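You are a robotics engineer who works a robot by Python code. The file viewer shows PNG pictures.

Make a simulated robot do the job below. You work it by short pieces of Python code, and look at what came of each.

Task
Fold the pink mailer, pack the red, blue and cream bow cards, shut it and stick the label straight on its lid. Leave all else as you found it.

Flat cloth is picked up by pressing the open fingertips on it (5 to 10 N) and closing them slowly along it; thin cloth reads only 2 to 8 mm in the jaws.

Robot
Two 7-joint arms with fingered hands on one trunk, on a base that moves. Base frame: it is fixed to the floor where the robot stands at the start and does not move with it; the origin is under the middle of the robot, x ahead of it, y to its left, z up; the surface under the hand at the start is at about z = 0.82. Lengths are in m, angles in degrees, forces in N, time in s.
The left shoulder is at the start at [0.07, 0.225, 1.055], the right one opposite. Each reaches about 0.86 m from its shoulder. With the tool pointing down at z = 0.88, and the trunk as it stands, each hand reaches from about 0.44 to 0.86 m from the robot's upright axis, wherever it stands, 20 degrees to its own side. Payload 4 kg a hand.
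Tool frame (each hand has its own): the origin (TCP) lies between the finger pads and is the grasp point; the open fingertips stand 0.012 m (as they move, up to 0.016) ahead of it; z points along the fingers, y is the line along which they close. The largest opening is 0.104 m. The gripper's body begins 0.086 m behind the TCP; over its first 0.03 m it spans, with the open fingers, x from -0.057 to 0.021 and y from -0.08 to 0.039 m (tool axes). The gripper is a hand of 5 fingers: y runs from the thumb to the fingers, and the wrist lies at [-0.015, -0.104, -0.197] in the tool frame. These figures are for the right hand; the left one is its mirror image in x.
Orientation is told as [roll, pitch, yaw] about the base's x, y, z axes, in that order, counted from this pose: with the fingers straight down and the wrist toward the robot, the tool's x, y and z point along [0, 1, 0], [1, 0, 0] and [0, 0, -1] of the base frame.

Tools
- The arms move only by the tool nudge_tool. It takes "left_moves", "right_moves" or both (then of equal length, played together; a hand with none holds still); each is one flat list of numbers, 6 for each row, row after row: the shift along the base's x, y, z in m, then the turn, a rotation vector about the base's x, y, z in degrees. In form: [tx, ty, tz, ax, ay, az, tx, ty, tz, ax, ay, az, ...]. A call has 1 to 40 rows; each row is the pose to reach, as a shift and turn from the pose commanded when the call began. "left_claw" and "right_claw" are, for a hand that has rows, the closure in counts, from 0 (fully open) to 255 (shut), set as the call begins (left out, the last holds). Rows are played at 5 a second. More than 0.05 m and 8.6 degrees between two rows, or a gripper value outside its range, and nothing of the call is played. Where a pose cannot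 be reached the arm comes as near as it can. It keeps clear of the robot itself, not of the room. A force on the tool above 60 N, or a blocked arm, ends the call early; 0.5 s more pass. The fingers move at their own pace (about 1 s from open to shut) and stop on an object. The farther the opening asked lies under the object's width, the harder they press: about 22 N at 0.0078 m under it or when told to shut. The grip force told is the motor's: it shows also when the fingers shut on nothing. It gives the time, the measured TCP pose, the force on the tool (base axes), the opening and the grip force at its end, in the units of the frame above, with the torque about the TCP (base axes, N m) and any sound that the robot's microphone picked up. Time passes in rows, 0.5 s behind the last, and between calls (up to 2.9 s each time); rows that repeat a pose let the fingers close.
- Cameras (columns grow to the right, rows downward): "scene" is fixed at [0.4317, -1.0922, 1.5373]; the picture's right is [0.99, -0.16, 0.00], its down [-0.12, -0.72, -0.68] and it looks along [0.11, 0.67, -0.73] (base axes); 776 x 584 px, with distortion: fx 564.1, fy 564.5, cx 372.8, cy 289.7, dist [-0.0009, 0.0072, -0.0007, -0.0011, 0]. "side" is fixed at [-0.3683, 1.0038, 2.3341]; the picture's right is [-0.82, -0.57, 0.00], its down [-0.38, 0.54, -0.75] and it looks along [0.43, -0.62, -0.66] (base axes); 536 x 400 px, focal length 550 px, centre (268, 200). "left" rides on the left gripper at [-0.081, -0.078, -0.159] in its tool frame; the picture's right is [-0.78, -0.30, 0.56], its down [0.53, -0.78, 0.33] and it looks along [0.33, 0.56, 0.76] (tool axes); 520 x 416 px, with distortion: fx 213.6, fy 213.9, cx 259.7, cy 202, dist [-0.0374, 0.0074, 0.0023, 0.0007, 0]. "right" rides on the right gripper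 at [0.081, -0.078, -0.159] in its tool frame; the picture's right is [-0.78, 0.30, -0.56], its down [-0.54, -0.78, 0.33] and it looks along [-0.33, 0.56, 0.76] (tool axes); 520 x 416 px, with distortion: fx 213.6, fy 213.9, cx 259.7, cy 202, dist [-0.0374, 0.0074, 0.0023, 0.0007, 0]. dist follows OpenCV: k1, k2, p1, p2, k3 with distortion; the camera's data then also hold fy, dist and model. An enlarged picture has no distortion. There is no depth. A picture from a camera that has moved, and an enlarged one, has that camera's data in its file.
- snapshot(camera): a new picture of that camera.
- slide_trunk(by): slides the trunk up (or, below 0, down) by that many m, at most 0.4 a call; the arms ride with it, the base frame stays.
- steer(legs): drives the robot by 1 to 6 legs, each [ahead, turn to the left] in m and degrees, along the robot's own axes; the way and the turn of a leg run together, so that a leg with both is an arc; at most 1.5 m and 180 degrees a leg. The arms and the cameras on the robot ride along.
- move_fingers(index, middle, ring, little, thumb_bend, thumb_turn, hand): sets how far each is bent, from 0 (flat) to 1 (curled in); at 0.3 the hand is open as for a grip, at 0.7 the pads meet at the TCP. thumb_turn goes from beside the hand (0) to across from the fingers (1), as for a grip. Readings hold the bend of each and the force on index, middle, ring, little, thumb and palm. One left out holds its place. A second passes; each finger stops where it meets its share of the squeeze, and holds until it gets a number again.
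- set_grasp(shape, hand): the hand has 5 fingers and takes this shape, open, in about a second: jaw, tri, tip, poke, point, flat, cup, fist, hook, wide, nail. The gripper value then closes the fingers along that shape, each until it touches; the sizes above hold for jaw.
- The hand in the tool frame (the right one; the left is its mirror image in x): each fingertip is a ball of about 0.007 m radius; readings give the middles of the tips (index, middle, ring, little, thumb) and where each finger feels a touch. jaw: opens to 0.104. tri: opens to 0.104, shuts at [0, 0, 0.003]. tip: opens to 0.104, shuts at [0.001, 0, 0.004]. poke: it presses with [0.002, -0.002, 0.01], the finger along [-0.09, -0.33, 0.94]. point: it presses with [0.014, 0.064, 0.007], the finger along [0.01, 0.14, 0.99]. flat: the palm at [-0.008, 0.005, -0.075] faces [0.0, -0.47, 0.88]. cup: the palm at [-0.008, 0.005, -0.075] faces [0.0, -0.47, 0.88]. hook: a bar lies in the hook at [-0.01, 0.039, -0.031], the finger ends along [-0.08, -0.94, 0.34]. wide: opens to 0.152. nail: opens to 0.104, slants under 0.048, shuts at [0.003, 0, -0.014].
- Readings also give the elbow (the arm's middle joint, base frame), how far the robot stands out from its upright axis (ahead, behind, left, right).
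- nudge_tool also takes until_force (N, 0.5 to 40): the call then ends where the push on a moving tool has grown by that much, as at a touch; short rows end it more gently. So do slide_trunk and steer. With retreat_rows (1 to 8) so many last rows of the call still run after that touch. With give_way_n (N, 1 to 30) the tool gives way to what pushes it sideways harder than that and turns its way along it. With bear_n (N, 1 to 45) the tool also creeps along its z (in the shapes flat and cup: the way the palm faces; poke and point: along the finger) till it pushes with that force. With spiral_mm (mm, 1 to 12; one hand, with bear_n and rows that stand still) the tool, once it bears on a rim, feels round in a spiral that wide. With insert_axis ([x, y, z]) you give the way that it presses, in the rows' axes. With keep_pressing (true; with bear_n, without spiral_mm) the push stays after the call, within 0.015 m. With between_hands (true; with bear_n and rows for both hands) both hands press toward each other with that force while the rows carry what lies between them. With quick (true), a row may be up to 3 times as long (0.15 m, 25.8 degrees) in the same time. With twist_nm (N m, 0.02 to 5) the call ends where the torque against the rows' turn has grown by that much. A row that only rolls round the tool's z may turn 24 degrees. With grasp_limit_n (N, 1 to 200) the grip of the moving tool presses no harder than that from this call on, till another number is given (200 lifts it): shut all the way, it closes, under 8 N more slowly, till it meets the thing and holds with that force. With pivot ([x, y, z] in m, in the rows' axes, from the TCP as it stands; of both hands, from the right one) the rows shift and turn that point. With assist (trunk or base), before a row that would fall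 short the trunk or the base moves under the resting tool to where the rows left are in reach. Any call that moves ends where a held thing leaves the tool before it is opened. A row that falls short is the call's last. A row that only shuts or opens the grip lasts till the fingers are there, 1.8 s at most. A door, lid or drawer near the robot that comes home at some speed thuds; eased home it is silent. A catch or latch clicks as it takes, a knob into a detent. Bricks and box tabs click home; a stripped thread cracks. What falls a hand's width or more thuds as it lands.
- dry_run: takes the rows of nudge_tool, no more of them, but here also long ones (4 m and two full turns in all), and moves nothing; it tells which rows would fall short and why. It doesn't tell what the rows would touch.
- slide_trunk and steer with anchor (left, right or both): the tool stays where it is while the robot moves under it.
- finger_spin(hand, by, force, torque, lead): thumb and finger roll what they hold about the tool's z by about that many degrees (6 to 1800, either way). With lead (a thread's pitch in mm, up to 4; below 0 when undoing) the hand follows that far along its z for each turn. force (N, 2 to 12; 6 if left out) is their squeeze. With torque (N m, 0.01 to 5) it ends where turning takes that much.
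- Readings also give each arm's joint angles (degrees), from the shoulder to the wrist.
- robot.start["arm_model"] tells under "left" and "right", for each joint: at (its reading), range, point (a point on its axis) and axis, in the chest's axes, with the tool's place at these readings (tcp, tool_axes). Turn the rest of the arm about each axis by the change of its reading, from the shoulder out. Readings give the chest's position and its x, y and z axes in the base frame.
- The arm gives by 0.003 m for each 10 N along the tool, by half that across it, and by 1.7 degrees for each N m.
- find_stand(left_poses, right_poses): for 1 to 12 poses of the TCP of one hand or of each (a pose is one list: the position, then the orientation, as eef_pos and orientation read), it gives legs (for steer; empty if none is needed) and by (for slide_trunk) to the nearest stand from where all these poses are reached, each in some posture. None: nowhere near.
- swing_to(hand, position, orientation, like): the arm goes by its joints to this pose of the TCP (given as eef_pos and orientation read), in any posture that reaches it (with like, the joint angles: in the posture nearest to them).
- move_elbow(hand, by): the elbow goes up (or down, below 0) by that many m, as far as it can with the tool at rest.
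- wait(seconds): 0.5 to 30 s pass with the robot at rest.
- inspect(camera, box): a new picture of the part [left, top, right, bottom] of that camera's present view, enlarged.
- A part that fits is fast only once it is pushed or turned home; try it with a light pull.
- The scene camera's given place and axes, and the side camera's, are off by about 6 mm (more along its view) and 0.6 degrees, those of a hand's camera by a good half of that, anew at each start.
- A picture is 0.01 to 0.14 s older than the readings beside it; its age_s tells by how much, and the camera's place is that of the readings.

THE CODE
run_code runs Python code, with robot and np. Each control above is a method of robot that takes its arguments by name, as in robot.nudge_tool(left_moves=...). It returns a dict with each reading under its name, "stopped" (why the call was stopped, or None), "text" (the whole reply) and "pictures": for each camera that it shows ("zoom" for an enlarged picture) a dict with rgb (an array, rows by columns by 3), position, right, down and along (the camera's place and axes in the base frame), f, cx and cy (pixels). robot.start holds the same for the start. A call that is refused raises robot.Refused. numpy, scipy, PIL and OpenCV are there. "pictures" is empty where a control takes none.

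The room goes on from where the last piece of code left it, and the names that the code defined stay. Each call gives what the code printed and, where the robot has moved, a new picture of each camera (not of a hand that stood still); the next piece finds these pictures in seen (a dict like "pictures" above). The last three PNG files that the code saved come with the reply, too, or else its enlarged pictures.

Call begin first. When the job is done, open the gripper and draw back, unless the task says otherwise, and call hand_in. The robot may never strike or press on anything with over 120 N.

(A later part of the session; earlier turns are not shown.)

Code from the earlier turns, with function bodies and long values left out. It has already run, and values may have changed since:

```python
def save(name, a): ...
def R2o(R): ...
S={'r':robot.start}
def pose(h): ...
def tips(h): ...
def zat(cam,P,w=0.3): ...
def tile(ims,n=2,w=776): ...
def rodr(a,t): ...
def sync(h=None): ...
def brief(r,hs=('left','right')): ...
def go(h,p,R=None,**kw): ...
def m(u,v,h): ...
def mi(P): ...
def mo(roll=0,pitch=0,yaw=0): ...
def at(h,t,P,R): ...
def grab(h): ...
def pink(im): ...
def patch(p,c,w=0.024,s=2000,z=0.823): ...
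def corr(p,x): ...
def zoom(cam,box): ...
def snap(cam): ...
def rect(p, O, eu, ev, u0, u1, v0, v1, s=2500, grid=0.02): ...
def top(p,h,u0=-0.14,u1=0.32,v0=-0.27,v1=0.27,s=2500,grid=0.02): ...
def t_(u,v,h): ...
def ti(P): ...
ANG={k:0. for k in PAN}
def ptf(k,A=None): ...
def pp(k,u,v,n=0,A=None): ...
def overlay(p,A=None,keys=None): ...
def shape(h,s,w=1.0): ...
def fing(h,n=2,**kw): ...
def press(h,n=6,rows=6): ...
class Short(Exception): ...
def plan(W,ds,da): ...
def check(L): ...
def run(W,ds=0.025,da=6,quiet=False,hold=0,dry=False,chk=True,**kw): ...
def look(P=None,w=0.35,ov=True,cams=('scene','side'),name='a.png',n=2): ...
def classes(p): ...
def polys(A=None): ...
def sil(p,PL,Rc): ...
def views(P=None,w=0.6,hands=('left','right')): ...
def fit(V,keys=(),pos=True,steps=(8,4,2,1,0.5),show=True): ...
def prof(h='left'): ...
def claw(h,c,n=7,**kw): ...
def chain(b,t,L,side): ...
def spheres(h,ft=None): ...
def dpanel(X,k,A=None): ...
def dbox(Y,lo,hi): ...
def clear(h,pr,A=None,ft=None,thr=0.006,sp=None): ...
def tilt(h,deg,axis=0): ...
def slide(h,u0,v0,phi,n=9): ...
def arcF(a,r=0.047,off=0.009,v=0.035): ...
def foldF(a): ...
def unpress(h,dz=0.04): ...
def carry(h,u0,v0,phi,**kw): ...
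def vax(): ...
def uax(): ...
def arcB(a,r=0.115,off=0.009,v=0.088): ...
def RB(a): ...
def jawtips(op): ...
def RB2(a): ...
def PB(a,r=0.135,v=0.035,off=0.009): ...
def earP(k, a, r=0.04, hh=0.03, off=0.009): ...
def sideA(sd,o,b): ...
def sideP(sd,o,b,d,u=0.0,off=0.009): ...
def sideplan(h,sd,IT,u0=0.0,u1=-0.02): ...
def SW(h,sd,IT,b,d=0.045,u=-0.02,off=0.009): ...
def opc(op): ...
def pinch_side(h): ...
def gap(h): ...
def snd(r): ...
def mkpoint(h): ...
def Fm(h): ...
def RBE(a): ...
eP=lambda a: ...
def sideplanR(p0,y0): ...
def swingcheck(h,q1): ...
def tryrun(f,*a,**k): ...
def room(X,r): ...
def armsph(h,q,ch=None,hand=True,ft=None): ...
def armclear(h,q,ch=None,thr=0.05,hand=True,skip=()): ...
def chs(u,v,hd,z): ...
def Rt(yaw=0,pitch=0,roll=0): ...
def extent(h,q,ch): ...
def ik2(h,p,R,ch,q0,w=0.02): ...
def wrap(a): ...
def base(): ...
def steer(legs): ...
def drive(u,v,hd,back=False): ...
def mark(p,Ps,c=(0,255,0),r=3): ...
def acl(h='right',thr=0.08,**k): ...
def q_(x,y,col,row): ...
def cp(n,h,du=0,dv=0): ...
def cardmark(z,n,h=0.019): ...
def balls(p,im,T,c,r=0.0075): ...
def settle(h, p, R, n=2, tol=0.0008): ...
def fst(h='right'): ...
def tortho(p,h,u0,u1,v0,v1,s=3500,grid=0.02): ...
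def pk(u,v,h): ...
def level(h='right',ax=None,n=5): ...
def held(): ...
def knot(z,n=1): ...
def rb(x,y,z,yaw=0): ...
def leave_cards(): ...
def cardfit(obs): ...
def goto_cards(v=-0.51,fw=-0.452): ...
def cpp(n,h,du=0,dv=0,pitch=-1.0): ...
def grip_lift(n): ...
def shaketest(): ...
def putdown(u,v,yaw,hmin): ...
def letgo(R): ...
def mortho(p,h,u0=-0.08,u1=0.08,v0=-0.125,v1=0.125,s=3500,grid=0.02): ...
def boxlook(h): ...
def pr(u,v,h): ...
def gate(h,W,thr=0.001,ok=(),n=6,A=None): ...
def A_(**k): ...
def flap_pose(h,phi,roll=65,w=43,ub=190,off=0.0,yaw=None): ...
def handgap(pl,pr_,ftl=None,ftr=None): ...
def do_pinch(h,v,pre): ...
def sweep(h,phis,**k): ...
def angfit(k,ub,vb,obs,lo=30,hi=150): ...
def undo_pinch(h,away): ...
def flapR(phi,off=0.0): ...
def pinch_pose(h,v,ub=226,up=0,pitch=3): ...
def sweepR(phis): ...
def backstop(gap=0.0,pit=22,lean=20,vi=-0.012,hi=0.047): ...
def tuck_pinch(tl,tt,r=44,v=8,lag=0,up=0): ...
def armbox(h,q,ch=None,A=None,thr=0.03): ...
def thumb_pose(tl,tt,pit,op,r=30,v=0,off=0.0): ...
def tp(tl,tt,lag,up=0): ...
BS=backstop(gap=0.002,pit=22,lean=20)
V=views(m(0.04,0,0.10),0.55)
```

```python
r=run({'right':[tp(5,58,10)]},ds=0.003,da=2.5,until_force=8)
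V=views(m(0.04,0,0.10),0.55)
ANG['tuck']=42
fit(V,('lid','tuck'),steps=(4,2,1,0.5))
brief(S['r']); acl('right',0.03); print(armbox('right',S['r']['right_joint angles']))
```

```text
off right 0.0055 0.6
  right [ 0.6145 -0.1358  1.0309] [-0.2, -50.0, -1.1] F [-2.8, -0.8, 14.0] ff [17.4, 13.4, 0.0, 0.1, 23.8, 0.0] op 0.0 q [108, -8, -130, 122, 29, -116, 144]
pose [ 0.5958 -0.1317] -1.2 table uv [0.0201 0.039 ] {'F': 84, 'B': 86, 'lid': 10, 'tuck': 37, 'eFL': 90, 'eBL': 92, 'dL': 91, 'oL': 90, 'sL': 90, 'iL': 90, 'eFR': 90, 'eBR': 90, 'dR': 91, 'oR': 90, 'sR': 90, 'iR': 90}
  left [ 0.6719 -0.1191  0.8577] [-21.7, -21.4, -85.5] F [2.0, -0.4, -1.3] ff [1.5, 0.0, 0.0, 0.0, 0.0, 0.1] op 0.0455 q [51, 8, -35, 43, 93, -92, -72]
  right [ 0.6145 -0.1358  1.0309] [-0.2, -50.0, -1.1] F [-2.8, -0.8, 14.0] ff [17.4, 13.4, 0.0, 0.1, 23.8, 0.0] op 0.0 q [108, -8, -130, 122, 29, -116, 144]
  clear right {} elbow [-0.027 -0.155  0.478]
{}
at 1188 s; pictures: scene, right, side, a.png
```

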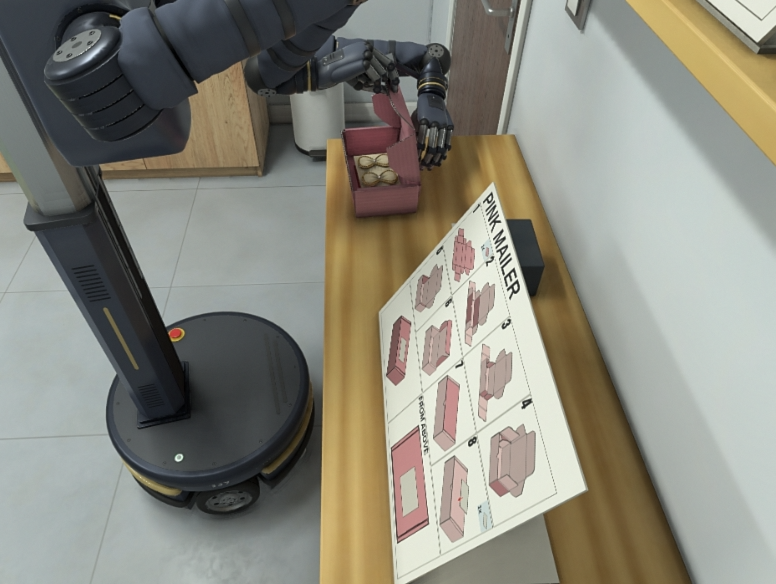

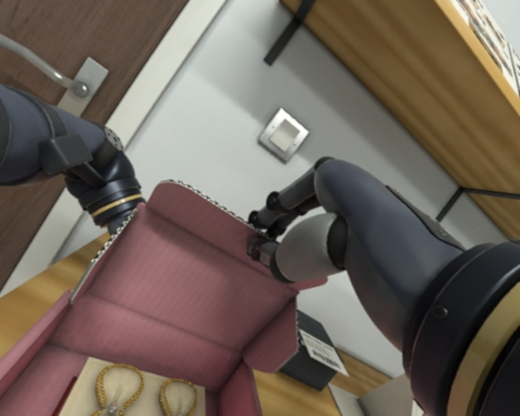

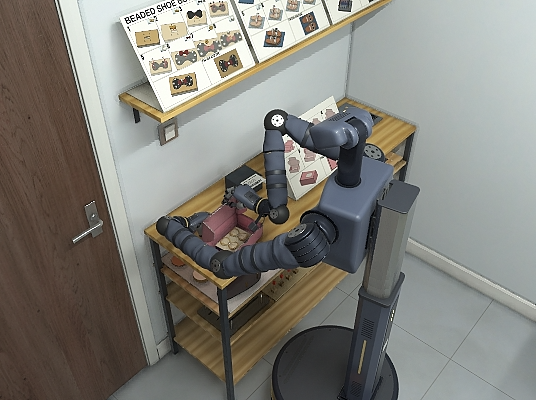

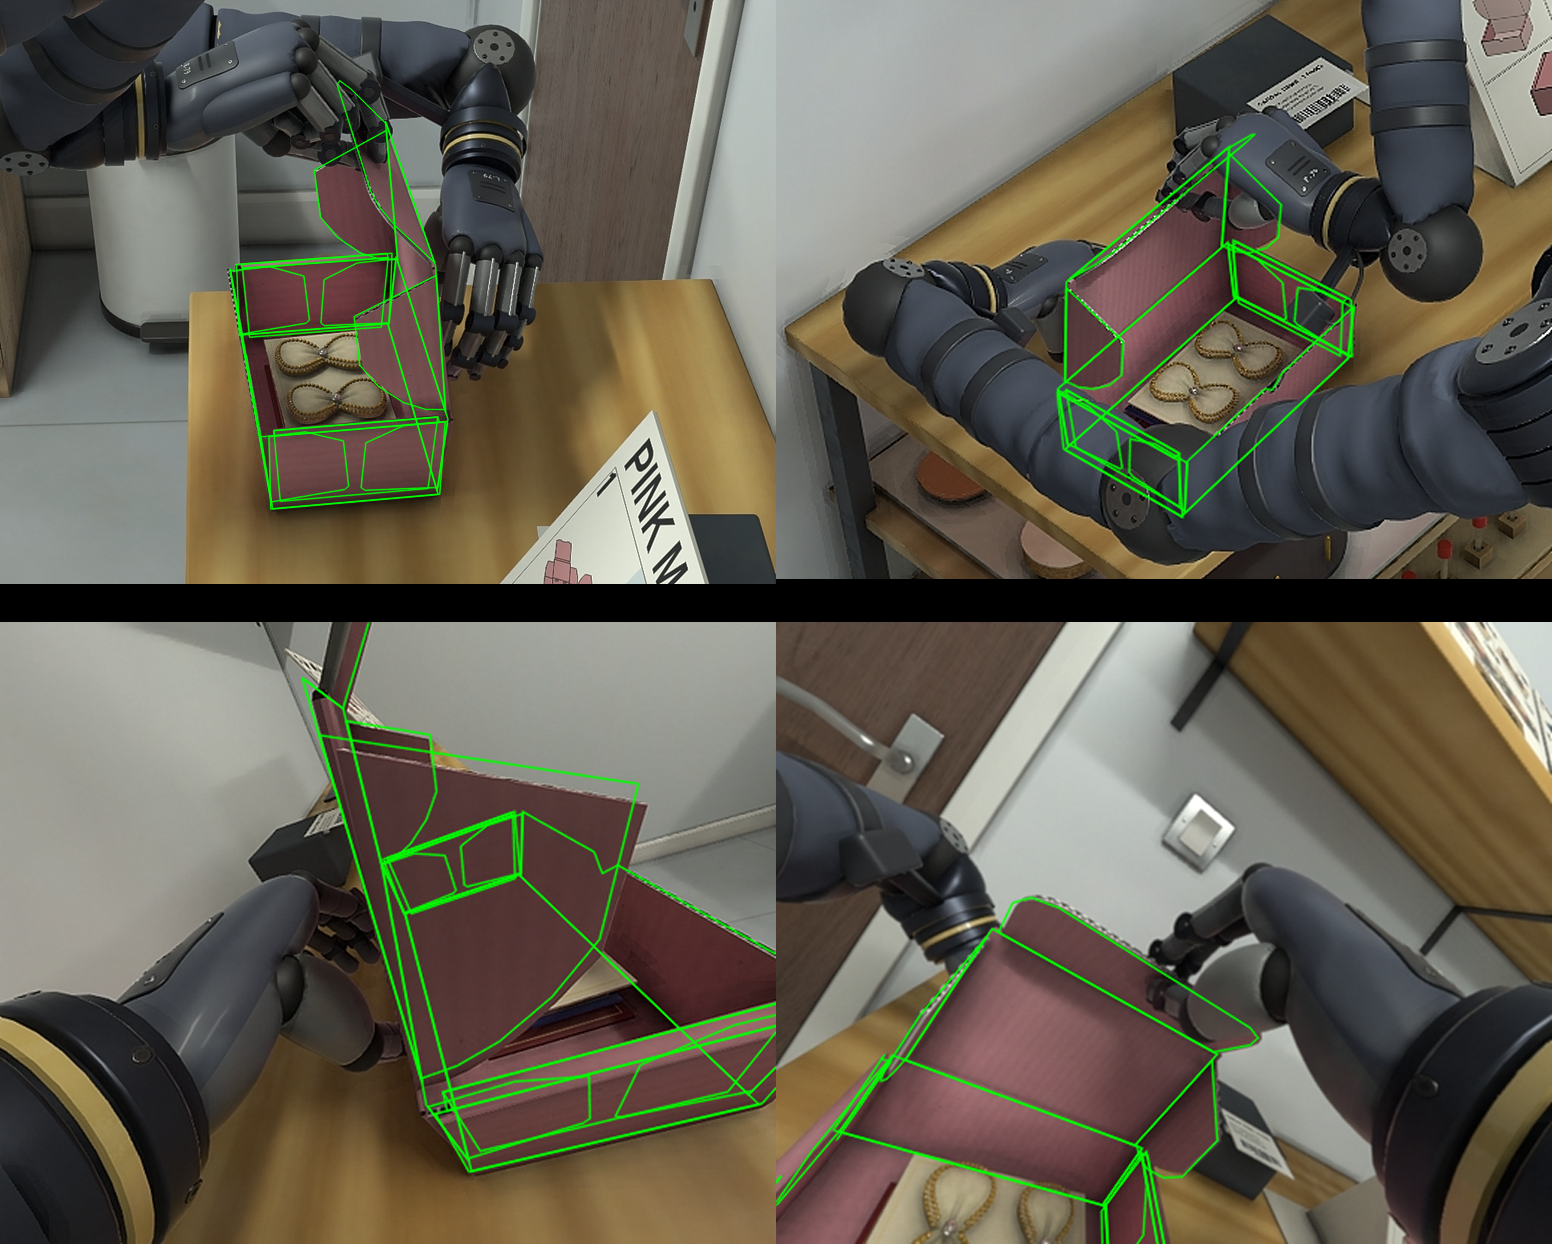

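```python
r=S['r']; print([k for k in r if k.startswith('right')])
def moms():
    r=S['r']; F=np.array(r.get('right_mean force',r['right_wrist_force'])); T=np.array(r['right_wrist_torque']) if 'right_wrist_torque' in r else np.array(r['right_torque']); p=pose('right')[0]
    out={}
    for k,u in (('tuck',237),('lid',121.8)):
        c=pp(k,u,0,0); out[k]=round(float((T+np.cross(p-c,F))@vax()),3)
    print('F',F,'T',T,out)
try: moms()
except Exception as e: print(e)
print(robot.start['arm_model']['right'])
run({'right':[tp(5,75,14),tp(5,90,18),tp(5,100,20)]},ds=0.005,da=3,dry=True)
```

```text
['right_eef_pos', 'right_orientation', 'right_wrist_force', 'right_torque', 'right_opening', 'right_grasp_force', 'right_shape', 'right_bend', 'right_finger forces', 'right_fingertips', 'right_touch', 'right_joint angles', 'right_elbow', "right joints allow a turn about the tool's z of"]
F [-2.8 -0.8 14. ] T [ 0.05 -0.04 -0.02] {'tuck': 0.303, 'lid': 0.174}
{'at': [65.66, 69.23, -29.71, 128.71, 76.02, -101.69, 47.55], 'range': [[-66.0, 170.0], [-23.0, 147.0], [-147.0, 147.0], [2.0, 144.0], [-164.0, 164.0], [-115.0, 115.0], [-172.0, 172.0]], 'point': [[0.0698, -0.1548, 0.0001], [0.0698, -0.2248, 0.0001], [0.1018, -0.3174, -0.0143], [0.192, -0.5299, -0.036], [0.2472, -0.4706, 0.0247], [0.3329, -0.3185, 0.1427], [0.366, -0.3185, 0.0988]], 'axis': [[0.0, -1.0, 0.0002], [-0.4121, -0.0001, -0.9112], [0.3231, -0.935, -0.146], [-0.5357, -0.3079, 0.7863], [0.4068, 0.7219, 0.5598], [0.5887, -0.6757, 0.4437], [0.6016, -0.0003, -0.7988]], 'slides': [False, False, False, False, False, False, False], 'tcp': [0.4373, -0.3035, -0.0546], 'tool_axes': [[0.001, 1.0, 0.0003], [1.0, -0.001, -0.0003], [-0.0003, 0.0003, -1.0]]}
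dry: ["right hand would fall short: row 4, 5, 6, 7, 8, 9, 10, 11, 12 (row 4: the arm would meet the robot's body; short by 0.005 m and 5.0 degrees; another posture of the arm reaches the last pose; with assist the robot looks for a place from which the rows are in reach)"] 12
at 1188 s; pictures: scene, side
```

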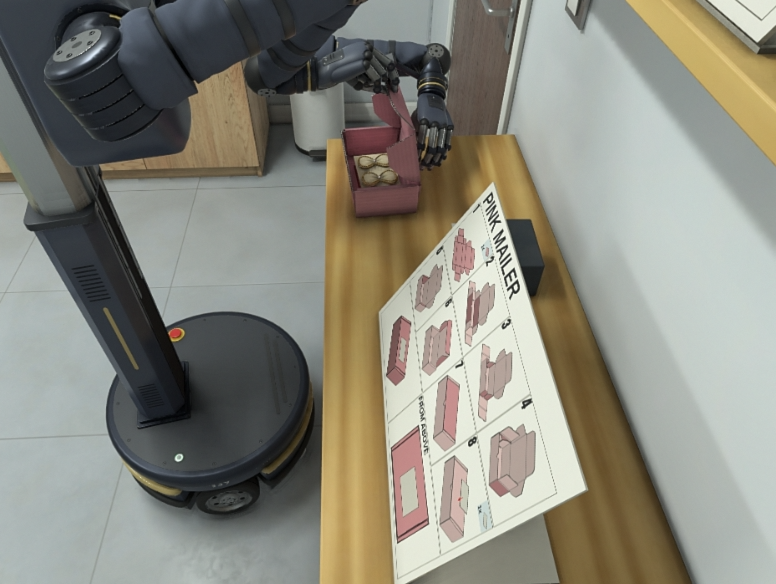

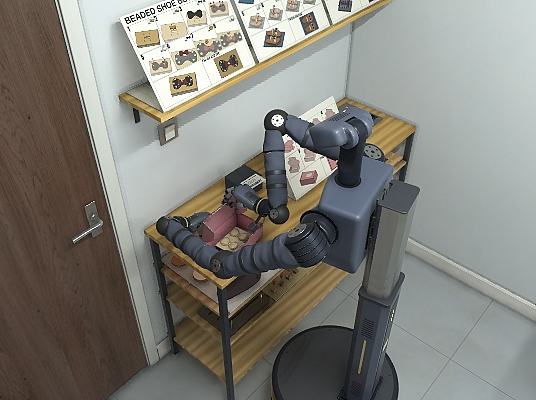

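```python
def tq(tl,tt,pit,r=44,yaw=0):
    A=A_(lid=tl,tuck=tt); P=pp('tuck',237+r,0,0,A)
    R=mo(0,pit,0); R=R@rodr([0,1,0],np.radians(yaw))
    return at('right',[0,-0.0035,0.0035],P,R)
print((mi(tq(10,37,-50)[0])*1000).round(1),(mi(pose('right')[0])*1000).round(1))
for pit in (-50,-54,-58):
    print(pit,end=' '); run({'right':[tq(5,72,(pit-50)/2),tq(4,85,pit),tq(4,98,pit)]},ds=0.005,da=3,dry=True)
for yaw in (-12,12):
    print('yaw',yaw,end=' '); run({'right':[tq(5,72,-56,yaw=yaw/2),tq(4,85,-62,yaw=yaw),tq(4,98,-68,yaw=yaw)]},ds=0.005,da=3,dry=True)
print((mi(tips('right'))*1000).round(1), S['r']['right_touch'])
```

```text
[ 19.4  -0.  215.7] [ 18.8  -3.7 210.9]
-50 dry: ok 7
-54 dry: ok 7
-58 dry: ['right hand would fall short: row 5, 6, 7 (row 5: joint 6 at its end (1 is at the shoulder); short by 0.008 m and 3.0 degrees; another posture of the arm reaches the last pose; with assist the robot looks for a place from which the rows are in reach)'] 7
yaw -12 dry: ["right hand would fall short: row 3, 4, 5, 6, 7, 8, 9 (row 3: the arm would meet the robot's body; short by 0.004 m and 3.0 degrees; another posture of the arm reaches the last pose; with assist the robot looks for a place from which the rows are in reach)"] 9
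yaw 12 dry: ["right hand would fall short: row 5, 6, 7, 8, 9 (row 5: the arm would meet the robot's body; short by 0.006 m and 5.0 degrees; another posture of the arm reaches the last pose; with assist the robot looks for a place from which the rows are in reach)"] 9
[[ 24.6   6.6 211.4]
 [ 24.8 -13.3 211.2]
 [-33.9 -28.5 250. ]
 [-40.1 -40.2 252.3]
 [ 15.4  -3.9 204.2]] [[0.0106, 0.0, 0.0043], [-0.0097, -0.0005, 0.0038], None, None, [0.0004, -0.0035, 0.0036]]
at 1188 s; pictures: scene, side
```

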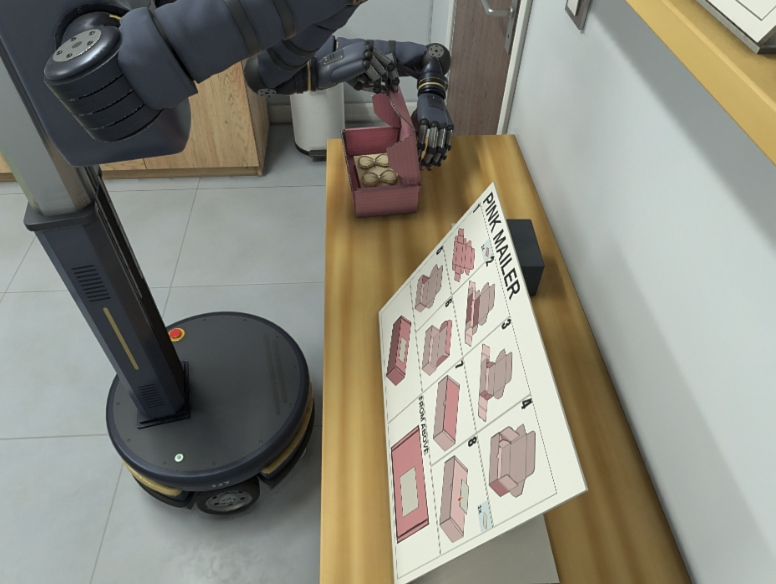

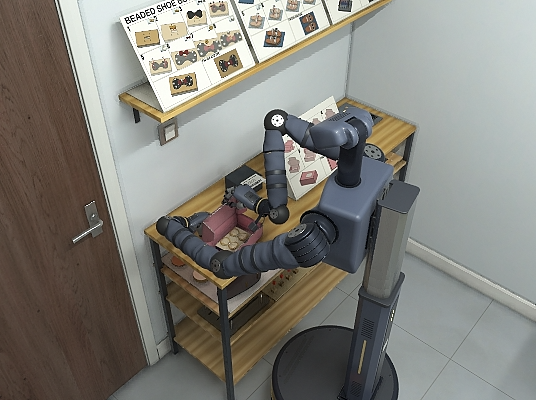

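```python
r=run({'right':[tq(5,66,-51.5,r=42),tq(4,77,-53,r=42)]},ds=0.003,da=2.5,until_force=8)
V=views(m(0.04,0,0.10),0.5)
ANG['tuck']=62
fit(V,('lid','tuck'),steps=(4,2,1,0.5))
brief(S['r']); moms(); print((mi(pose('right')[0])*1000).round(1), S['r']['right_touch'])
save('b.png',tile([zat('scene',m(0.03,0,0.17),0.25),zat('side',m(0.03,0,0.17),0.3)],2))
```

```text
off right 0.004 0.6
  right [ 0.6162 -0.1343  1.0169] [0.1, -53.6, -1.4] F [-1.5, -1.4, 11.6] ff [16.4, 16.3, 0.0, 0.0, 22.2, 0.0] op 0.0 q [110, -16, -136, 119, 33, -116, 154]
pose [ 0.5988 -0.1312] -1.8 table uv [0.0231 0.0399] {'F': 84, 'B': 86, 'lid': 6, 'tuck': 70, 'eFL': 90, 'eBL': 92, 'dL': 91, 'oL': 90, 'sL': 90, 'iL': 90, 'eFR': 90, 'eBR': 90, 'dR': 91, 'oR': 90, 'sR': 90, 'iR': 90}
  left [ 0.6719 -0.1188  0.8577] [-21.7, -21.4, -85.5] F [0.1, -1.0, 0.5] ff [0.8, 0.0, 0.0, 0.1, 0.0, 0.1] op 0.0454 q [51, 8, -35, 43, 93, -92, -72]
  right [ 0.6162 -0.1343  1.0169] [0.1, -53.6, -1.4] F [-1.5, -1.4, 11.6] ff [16.4, 16.3, 0.0, 0.0, 22.2, 0.0] op 0.0 q [110, -16, -136, 119, 33, -116, 154]
F [-1.5 -1.4 11.6] T [ 0.01 -0.25  0.03] {'tuck': 0.185, 'lid': 0.087}
[ 17.5  -2.5 196.9] [[0.0079, -0.0009, 0.0041], [-0.0077, 0.0, 0.0079], None, None, [-0.001, -0.0055, 0.0]]
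at 1190 s; pictures: scene, right, side, a.png, b.png
```

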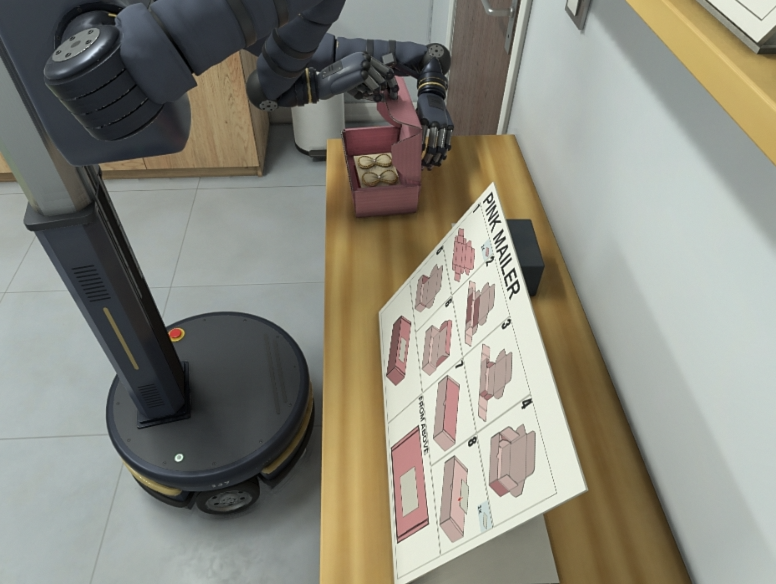

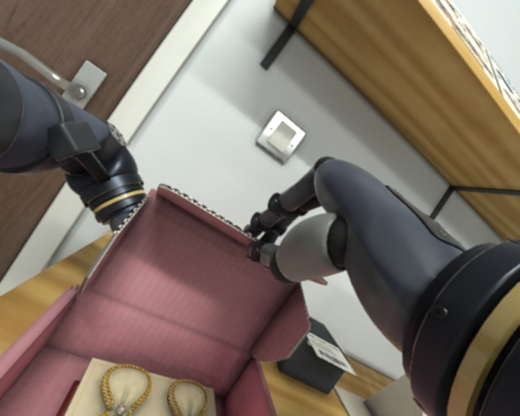

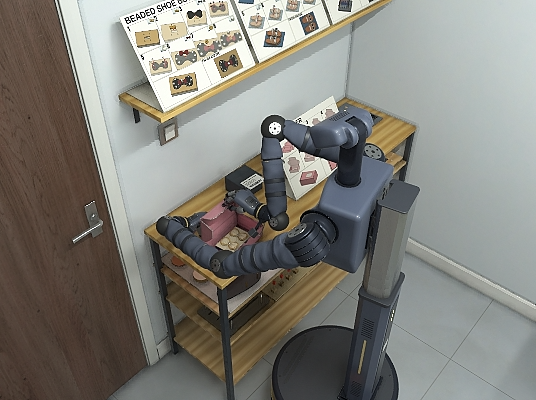

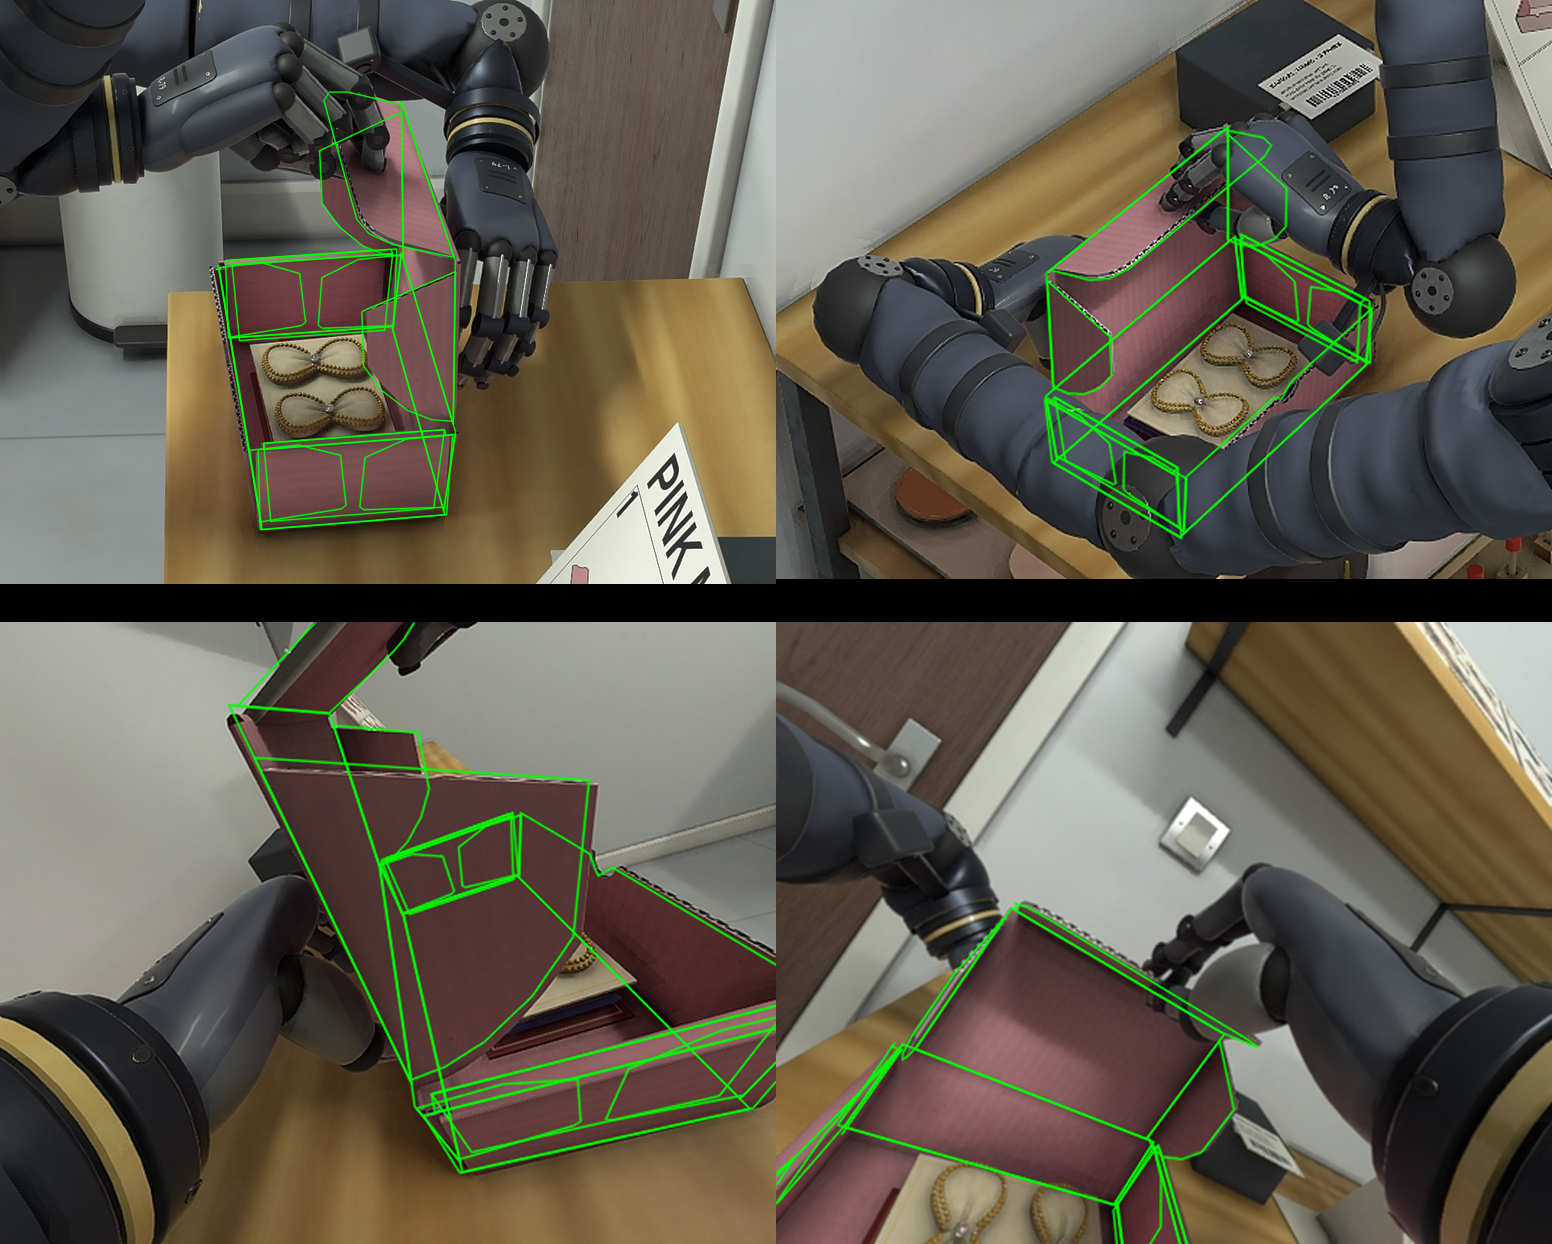

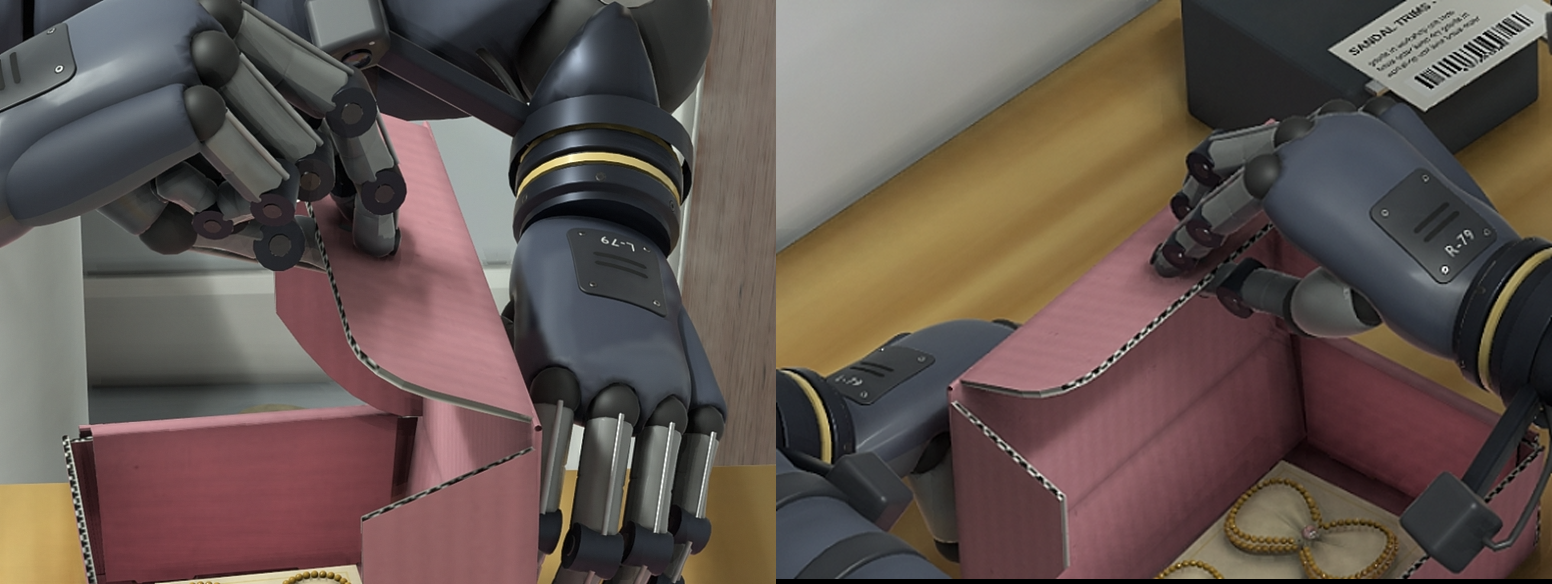

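```python
r=run({'right':[tq(4,86,-54,r=42),tq(4,96,-54.5,r=42)]},ds=0.003,da=2.5,until_force=7)
V=views(m(0.04,0,0.10),0.5)
ANG['tuck']=88
fit(V,('lid','tuck'),steps=(4,2,1,0.5))
brief(S['r']); moms(); print((mi(pose('right')[0])*1000).round(1), S['r']['right_touch'])
save('b.png',tile([zat('scene',m(0.03,0,0.17),0.25),zat('side',m(0.03,0,0.17),0.3)],2))
```

```text
STOPPED: stopped in row 6 (right hand): the force on the tool changed by as much as was asked; the commanded pose now lies on the row's line, as far along as the tool got
  right [ 0.6185 -0.1335  1.0144] [-0.1, -55.4, -1.9] F [0.0, -2.2, 8.5] ff [18.2, 11.8, 0.0, 0.0, 21.4, 0.1] op 0.0 q [110, -18, -138, 118, 35, -116, 156]
pose [ 0.5963 -0.1312] -2.2 table uv [0.0206 0.0396] {'F': 84, 'B': 86, 'lid': 4, 'tuck': 77, 'eFL': 90, 'eBL': 92, 'dL': 91, 'oL': 90, 'sL': 90, 'iL': 90, 'eFR': 90, 'eBR': 90, 'dR': 91, 'oR': 90, 'sR': 90, 'iR': 90}
STOPPED: stopped in row 6 (right hand): the force on the tool changed by as much as was asked; the commanded pose now lies on the row's line, as far along as the tool got
  left [ 0.6724 -0.1183  0.857 ] [-21.6, -21.5, -85.7] F [-0.4, 0.4, -0.1] ff [0.2, 0.0, 0.1, 0.0, 0.0, 0.0] op 0.0447 q [51, 8, -35, 43, 93, -92, -72]
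  right [ 0.6185 -0.1335  1.0144] [-0.1, -55.4, -1.9] F [0.0, -2.2, 8.5] ff [18.2, 11.8, 0.0, 0.0, 21.4, 0.1] op 0.0 q [110, -18, -138, 118, 35, -116, 156]
F [ 0.  -2.2  8.5] T [ 0.11 -0.21  0.05] {'tuck': 0.143, 'lid': 0.153}
[ 22.3  -1.4 194.4] [[0.0091, -0.0008, 0.0058], [-0.0049, 0.0001, 0.0086], None, None, [0.0005, -0.0061, -0.0009]]
at 1191 s; pictures: scene, side, a.png, b.png
```

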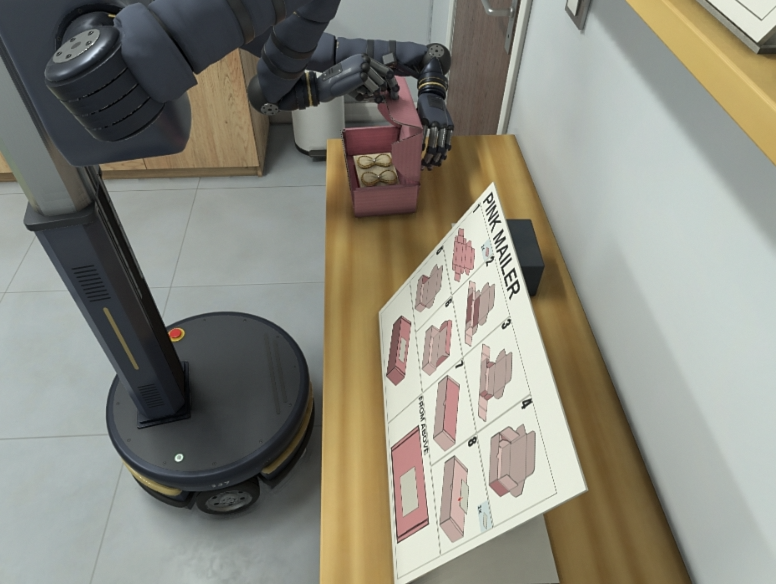

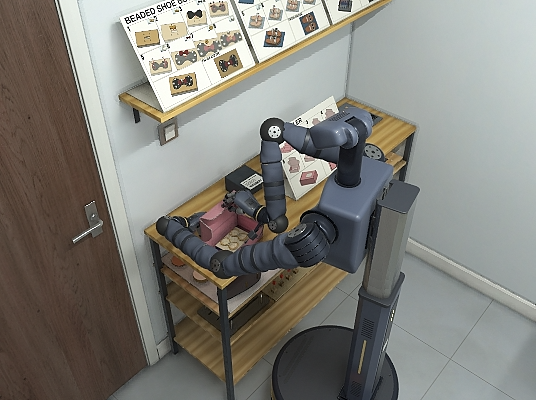

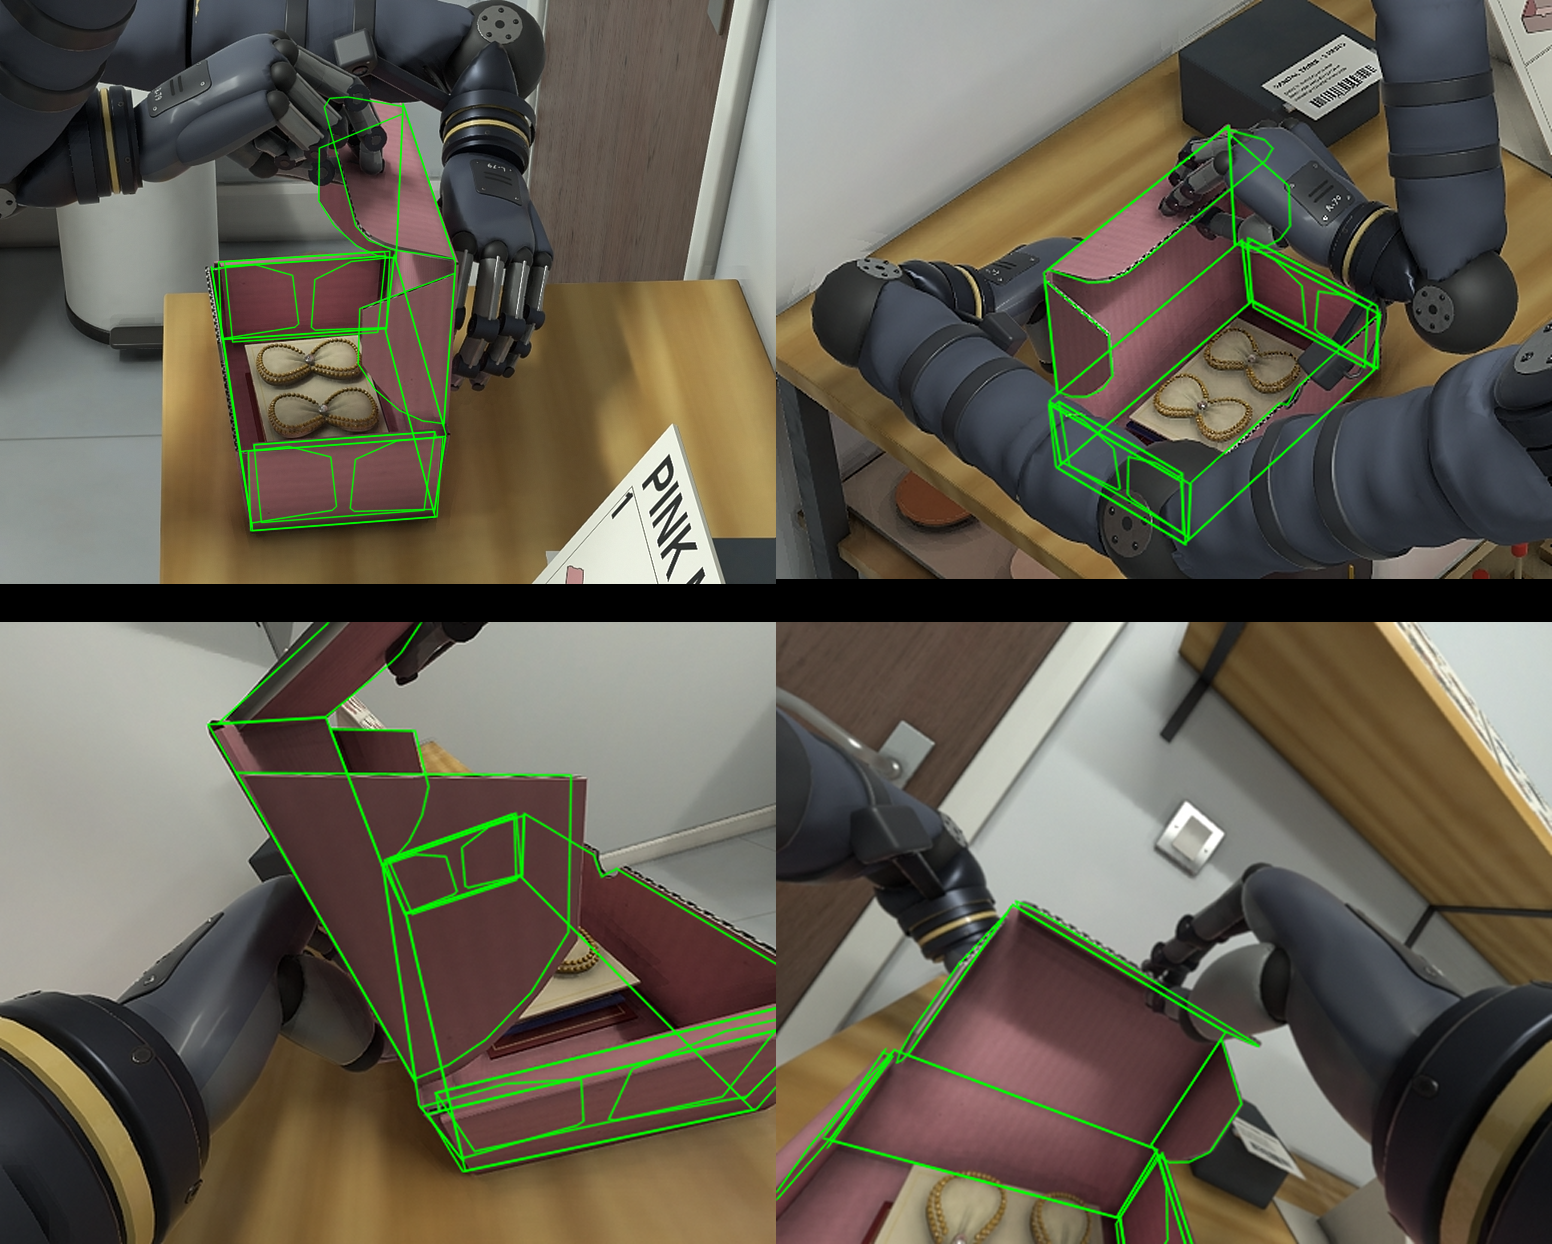

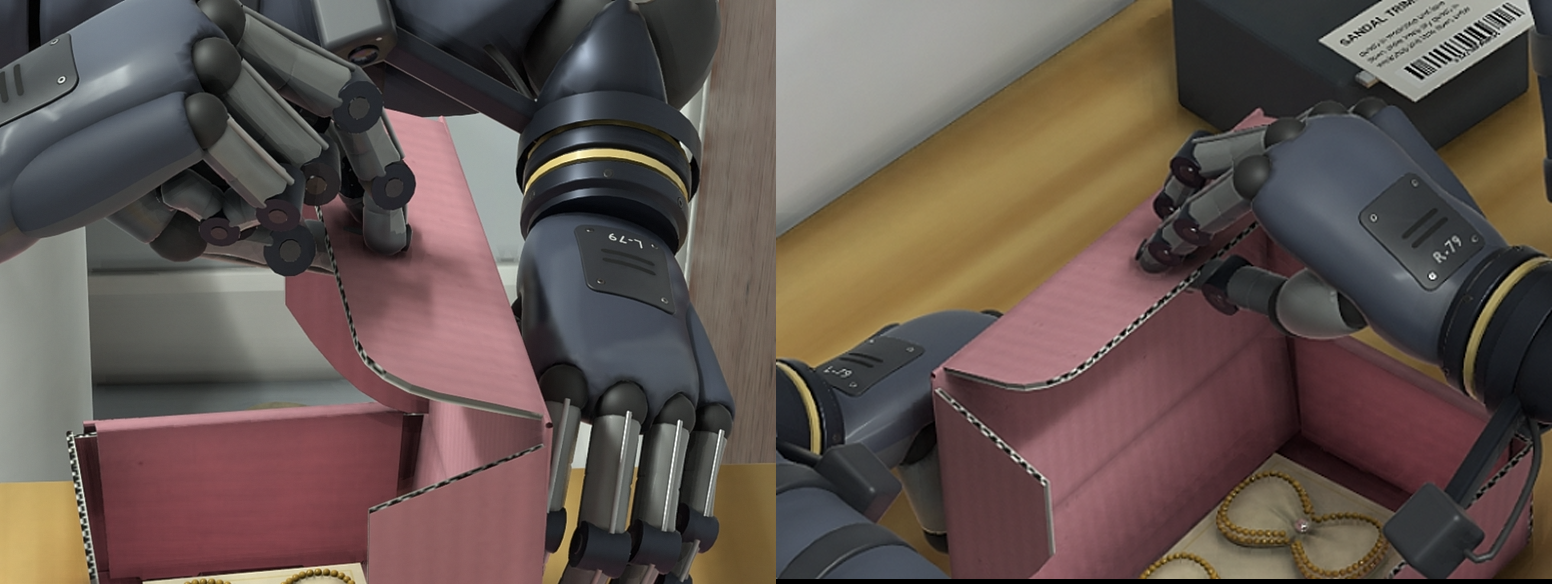

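```python
print(S['r']['right_bend'])
tb=S['r']['right_bend'][4]
r=fing('right',n=1,thumb_bend=float(tb-0.12))
brief(r,['right']); print(r['right_bend']); moms(); print((mi(tips('right'))*1000).round(1), S['r']['right_touch'])
V=views(m(0.04,0,0.10),0.5)
fit(V,('lid','tuck'),steps=(4,2,1,0.5))
save('b.png',tile([zat('scene',m(0.03,0,0.17),0.25),zat('side',m(0.03,0,0.17),0.3)],2))
```

```text
[0.7, 0.71, 1.0, 1.0, 0.68, 1.0]
  right [ 0.6182 -0.1343  1.0129] [-0.4, -54.6, -1.5] F [-1.02, -1.27, 5.9] ff [2.9, 1.4, 0.1, 0.0, 0.0, 0.0] op 0.0164 q [110, -18, -138, 118, 35, -116, 156]
[0.68, 0.7, 1.0, 1.0, 0.58, 1.0]
F [-1.02 -1.27  5.9 ] T [ 0.04 -0.01  0.01] {'tuck': 0.221, 'lid': 0.109}
[[ 27.7   6.7 192.5]
 [ 27.5 -10.4 193.4]
 [-33.4 -27.4 227.7]
 [-39.2 -38.7 229.5]
 [  9.5  -3.1 169.4]] [[0.0088, -0.001, 0.0073], [-0.0072, -0.0005, 0.0072], None, None, None]
pose [ 0.5963 -0.1302] -3.0 table uv [0.0205 0.0406] {'F': 84, 'B': 86, 'lid': 4, 'tuck': 80, 'eFL': 90, 'eBL': 92, 'dL': 91, 'oL': 90, 'sL': 90, 'iL': 90, 'eFR': 90, 'eBR': 90, 'dR': 91, 'oR': 90, 'sR': 90, 'iR': 90}
at 1192 s; pictures: scene, right, side, a.png, b.png
```

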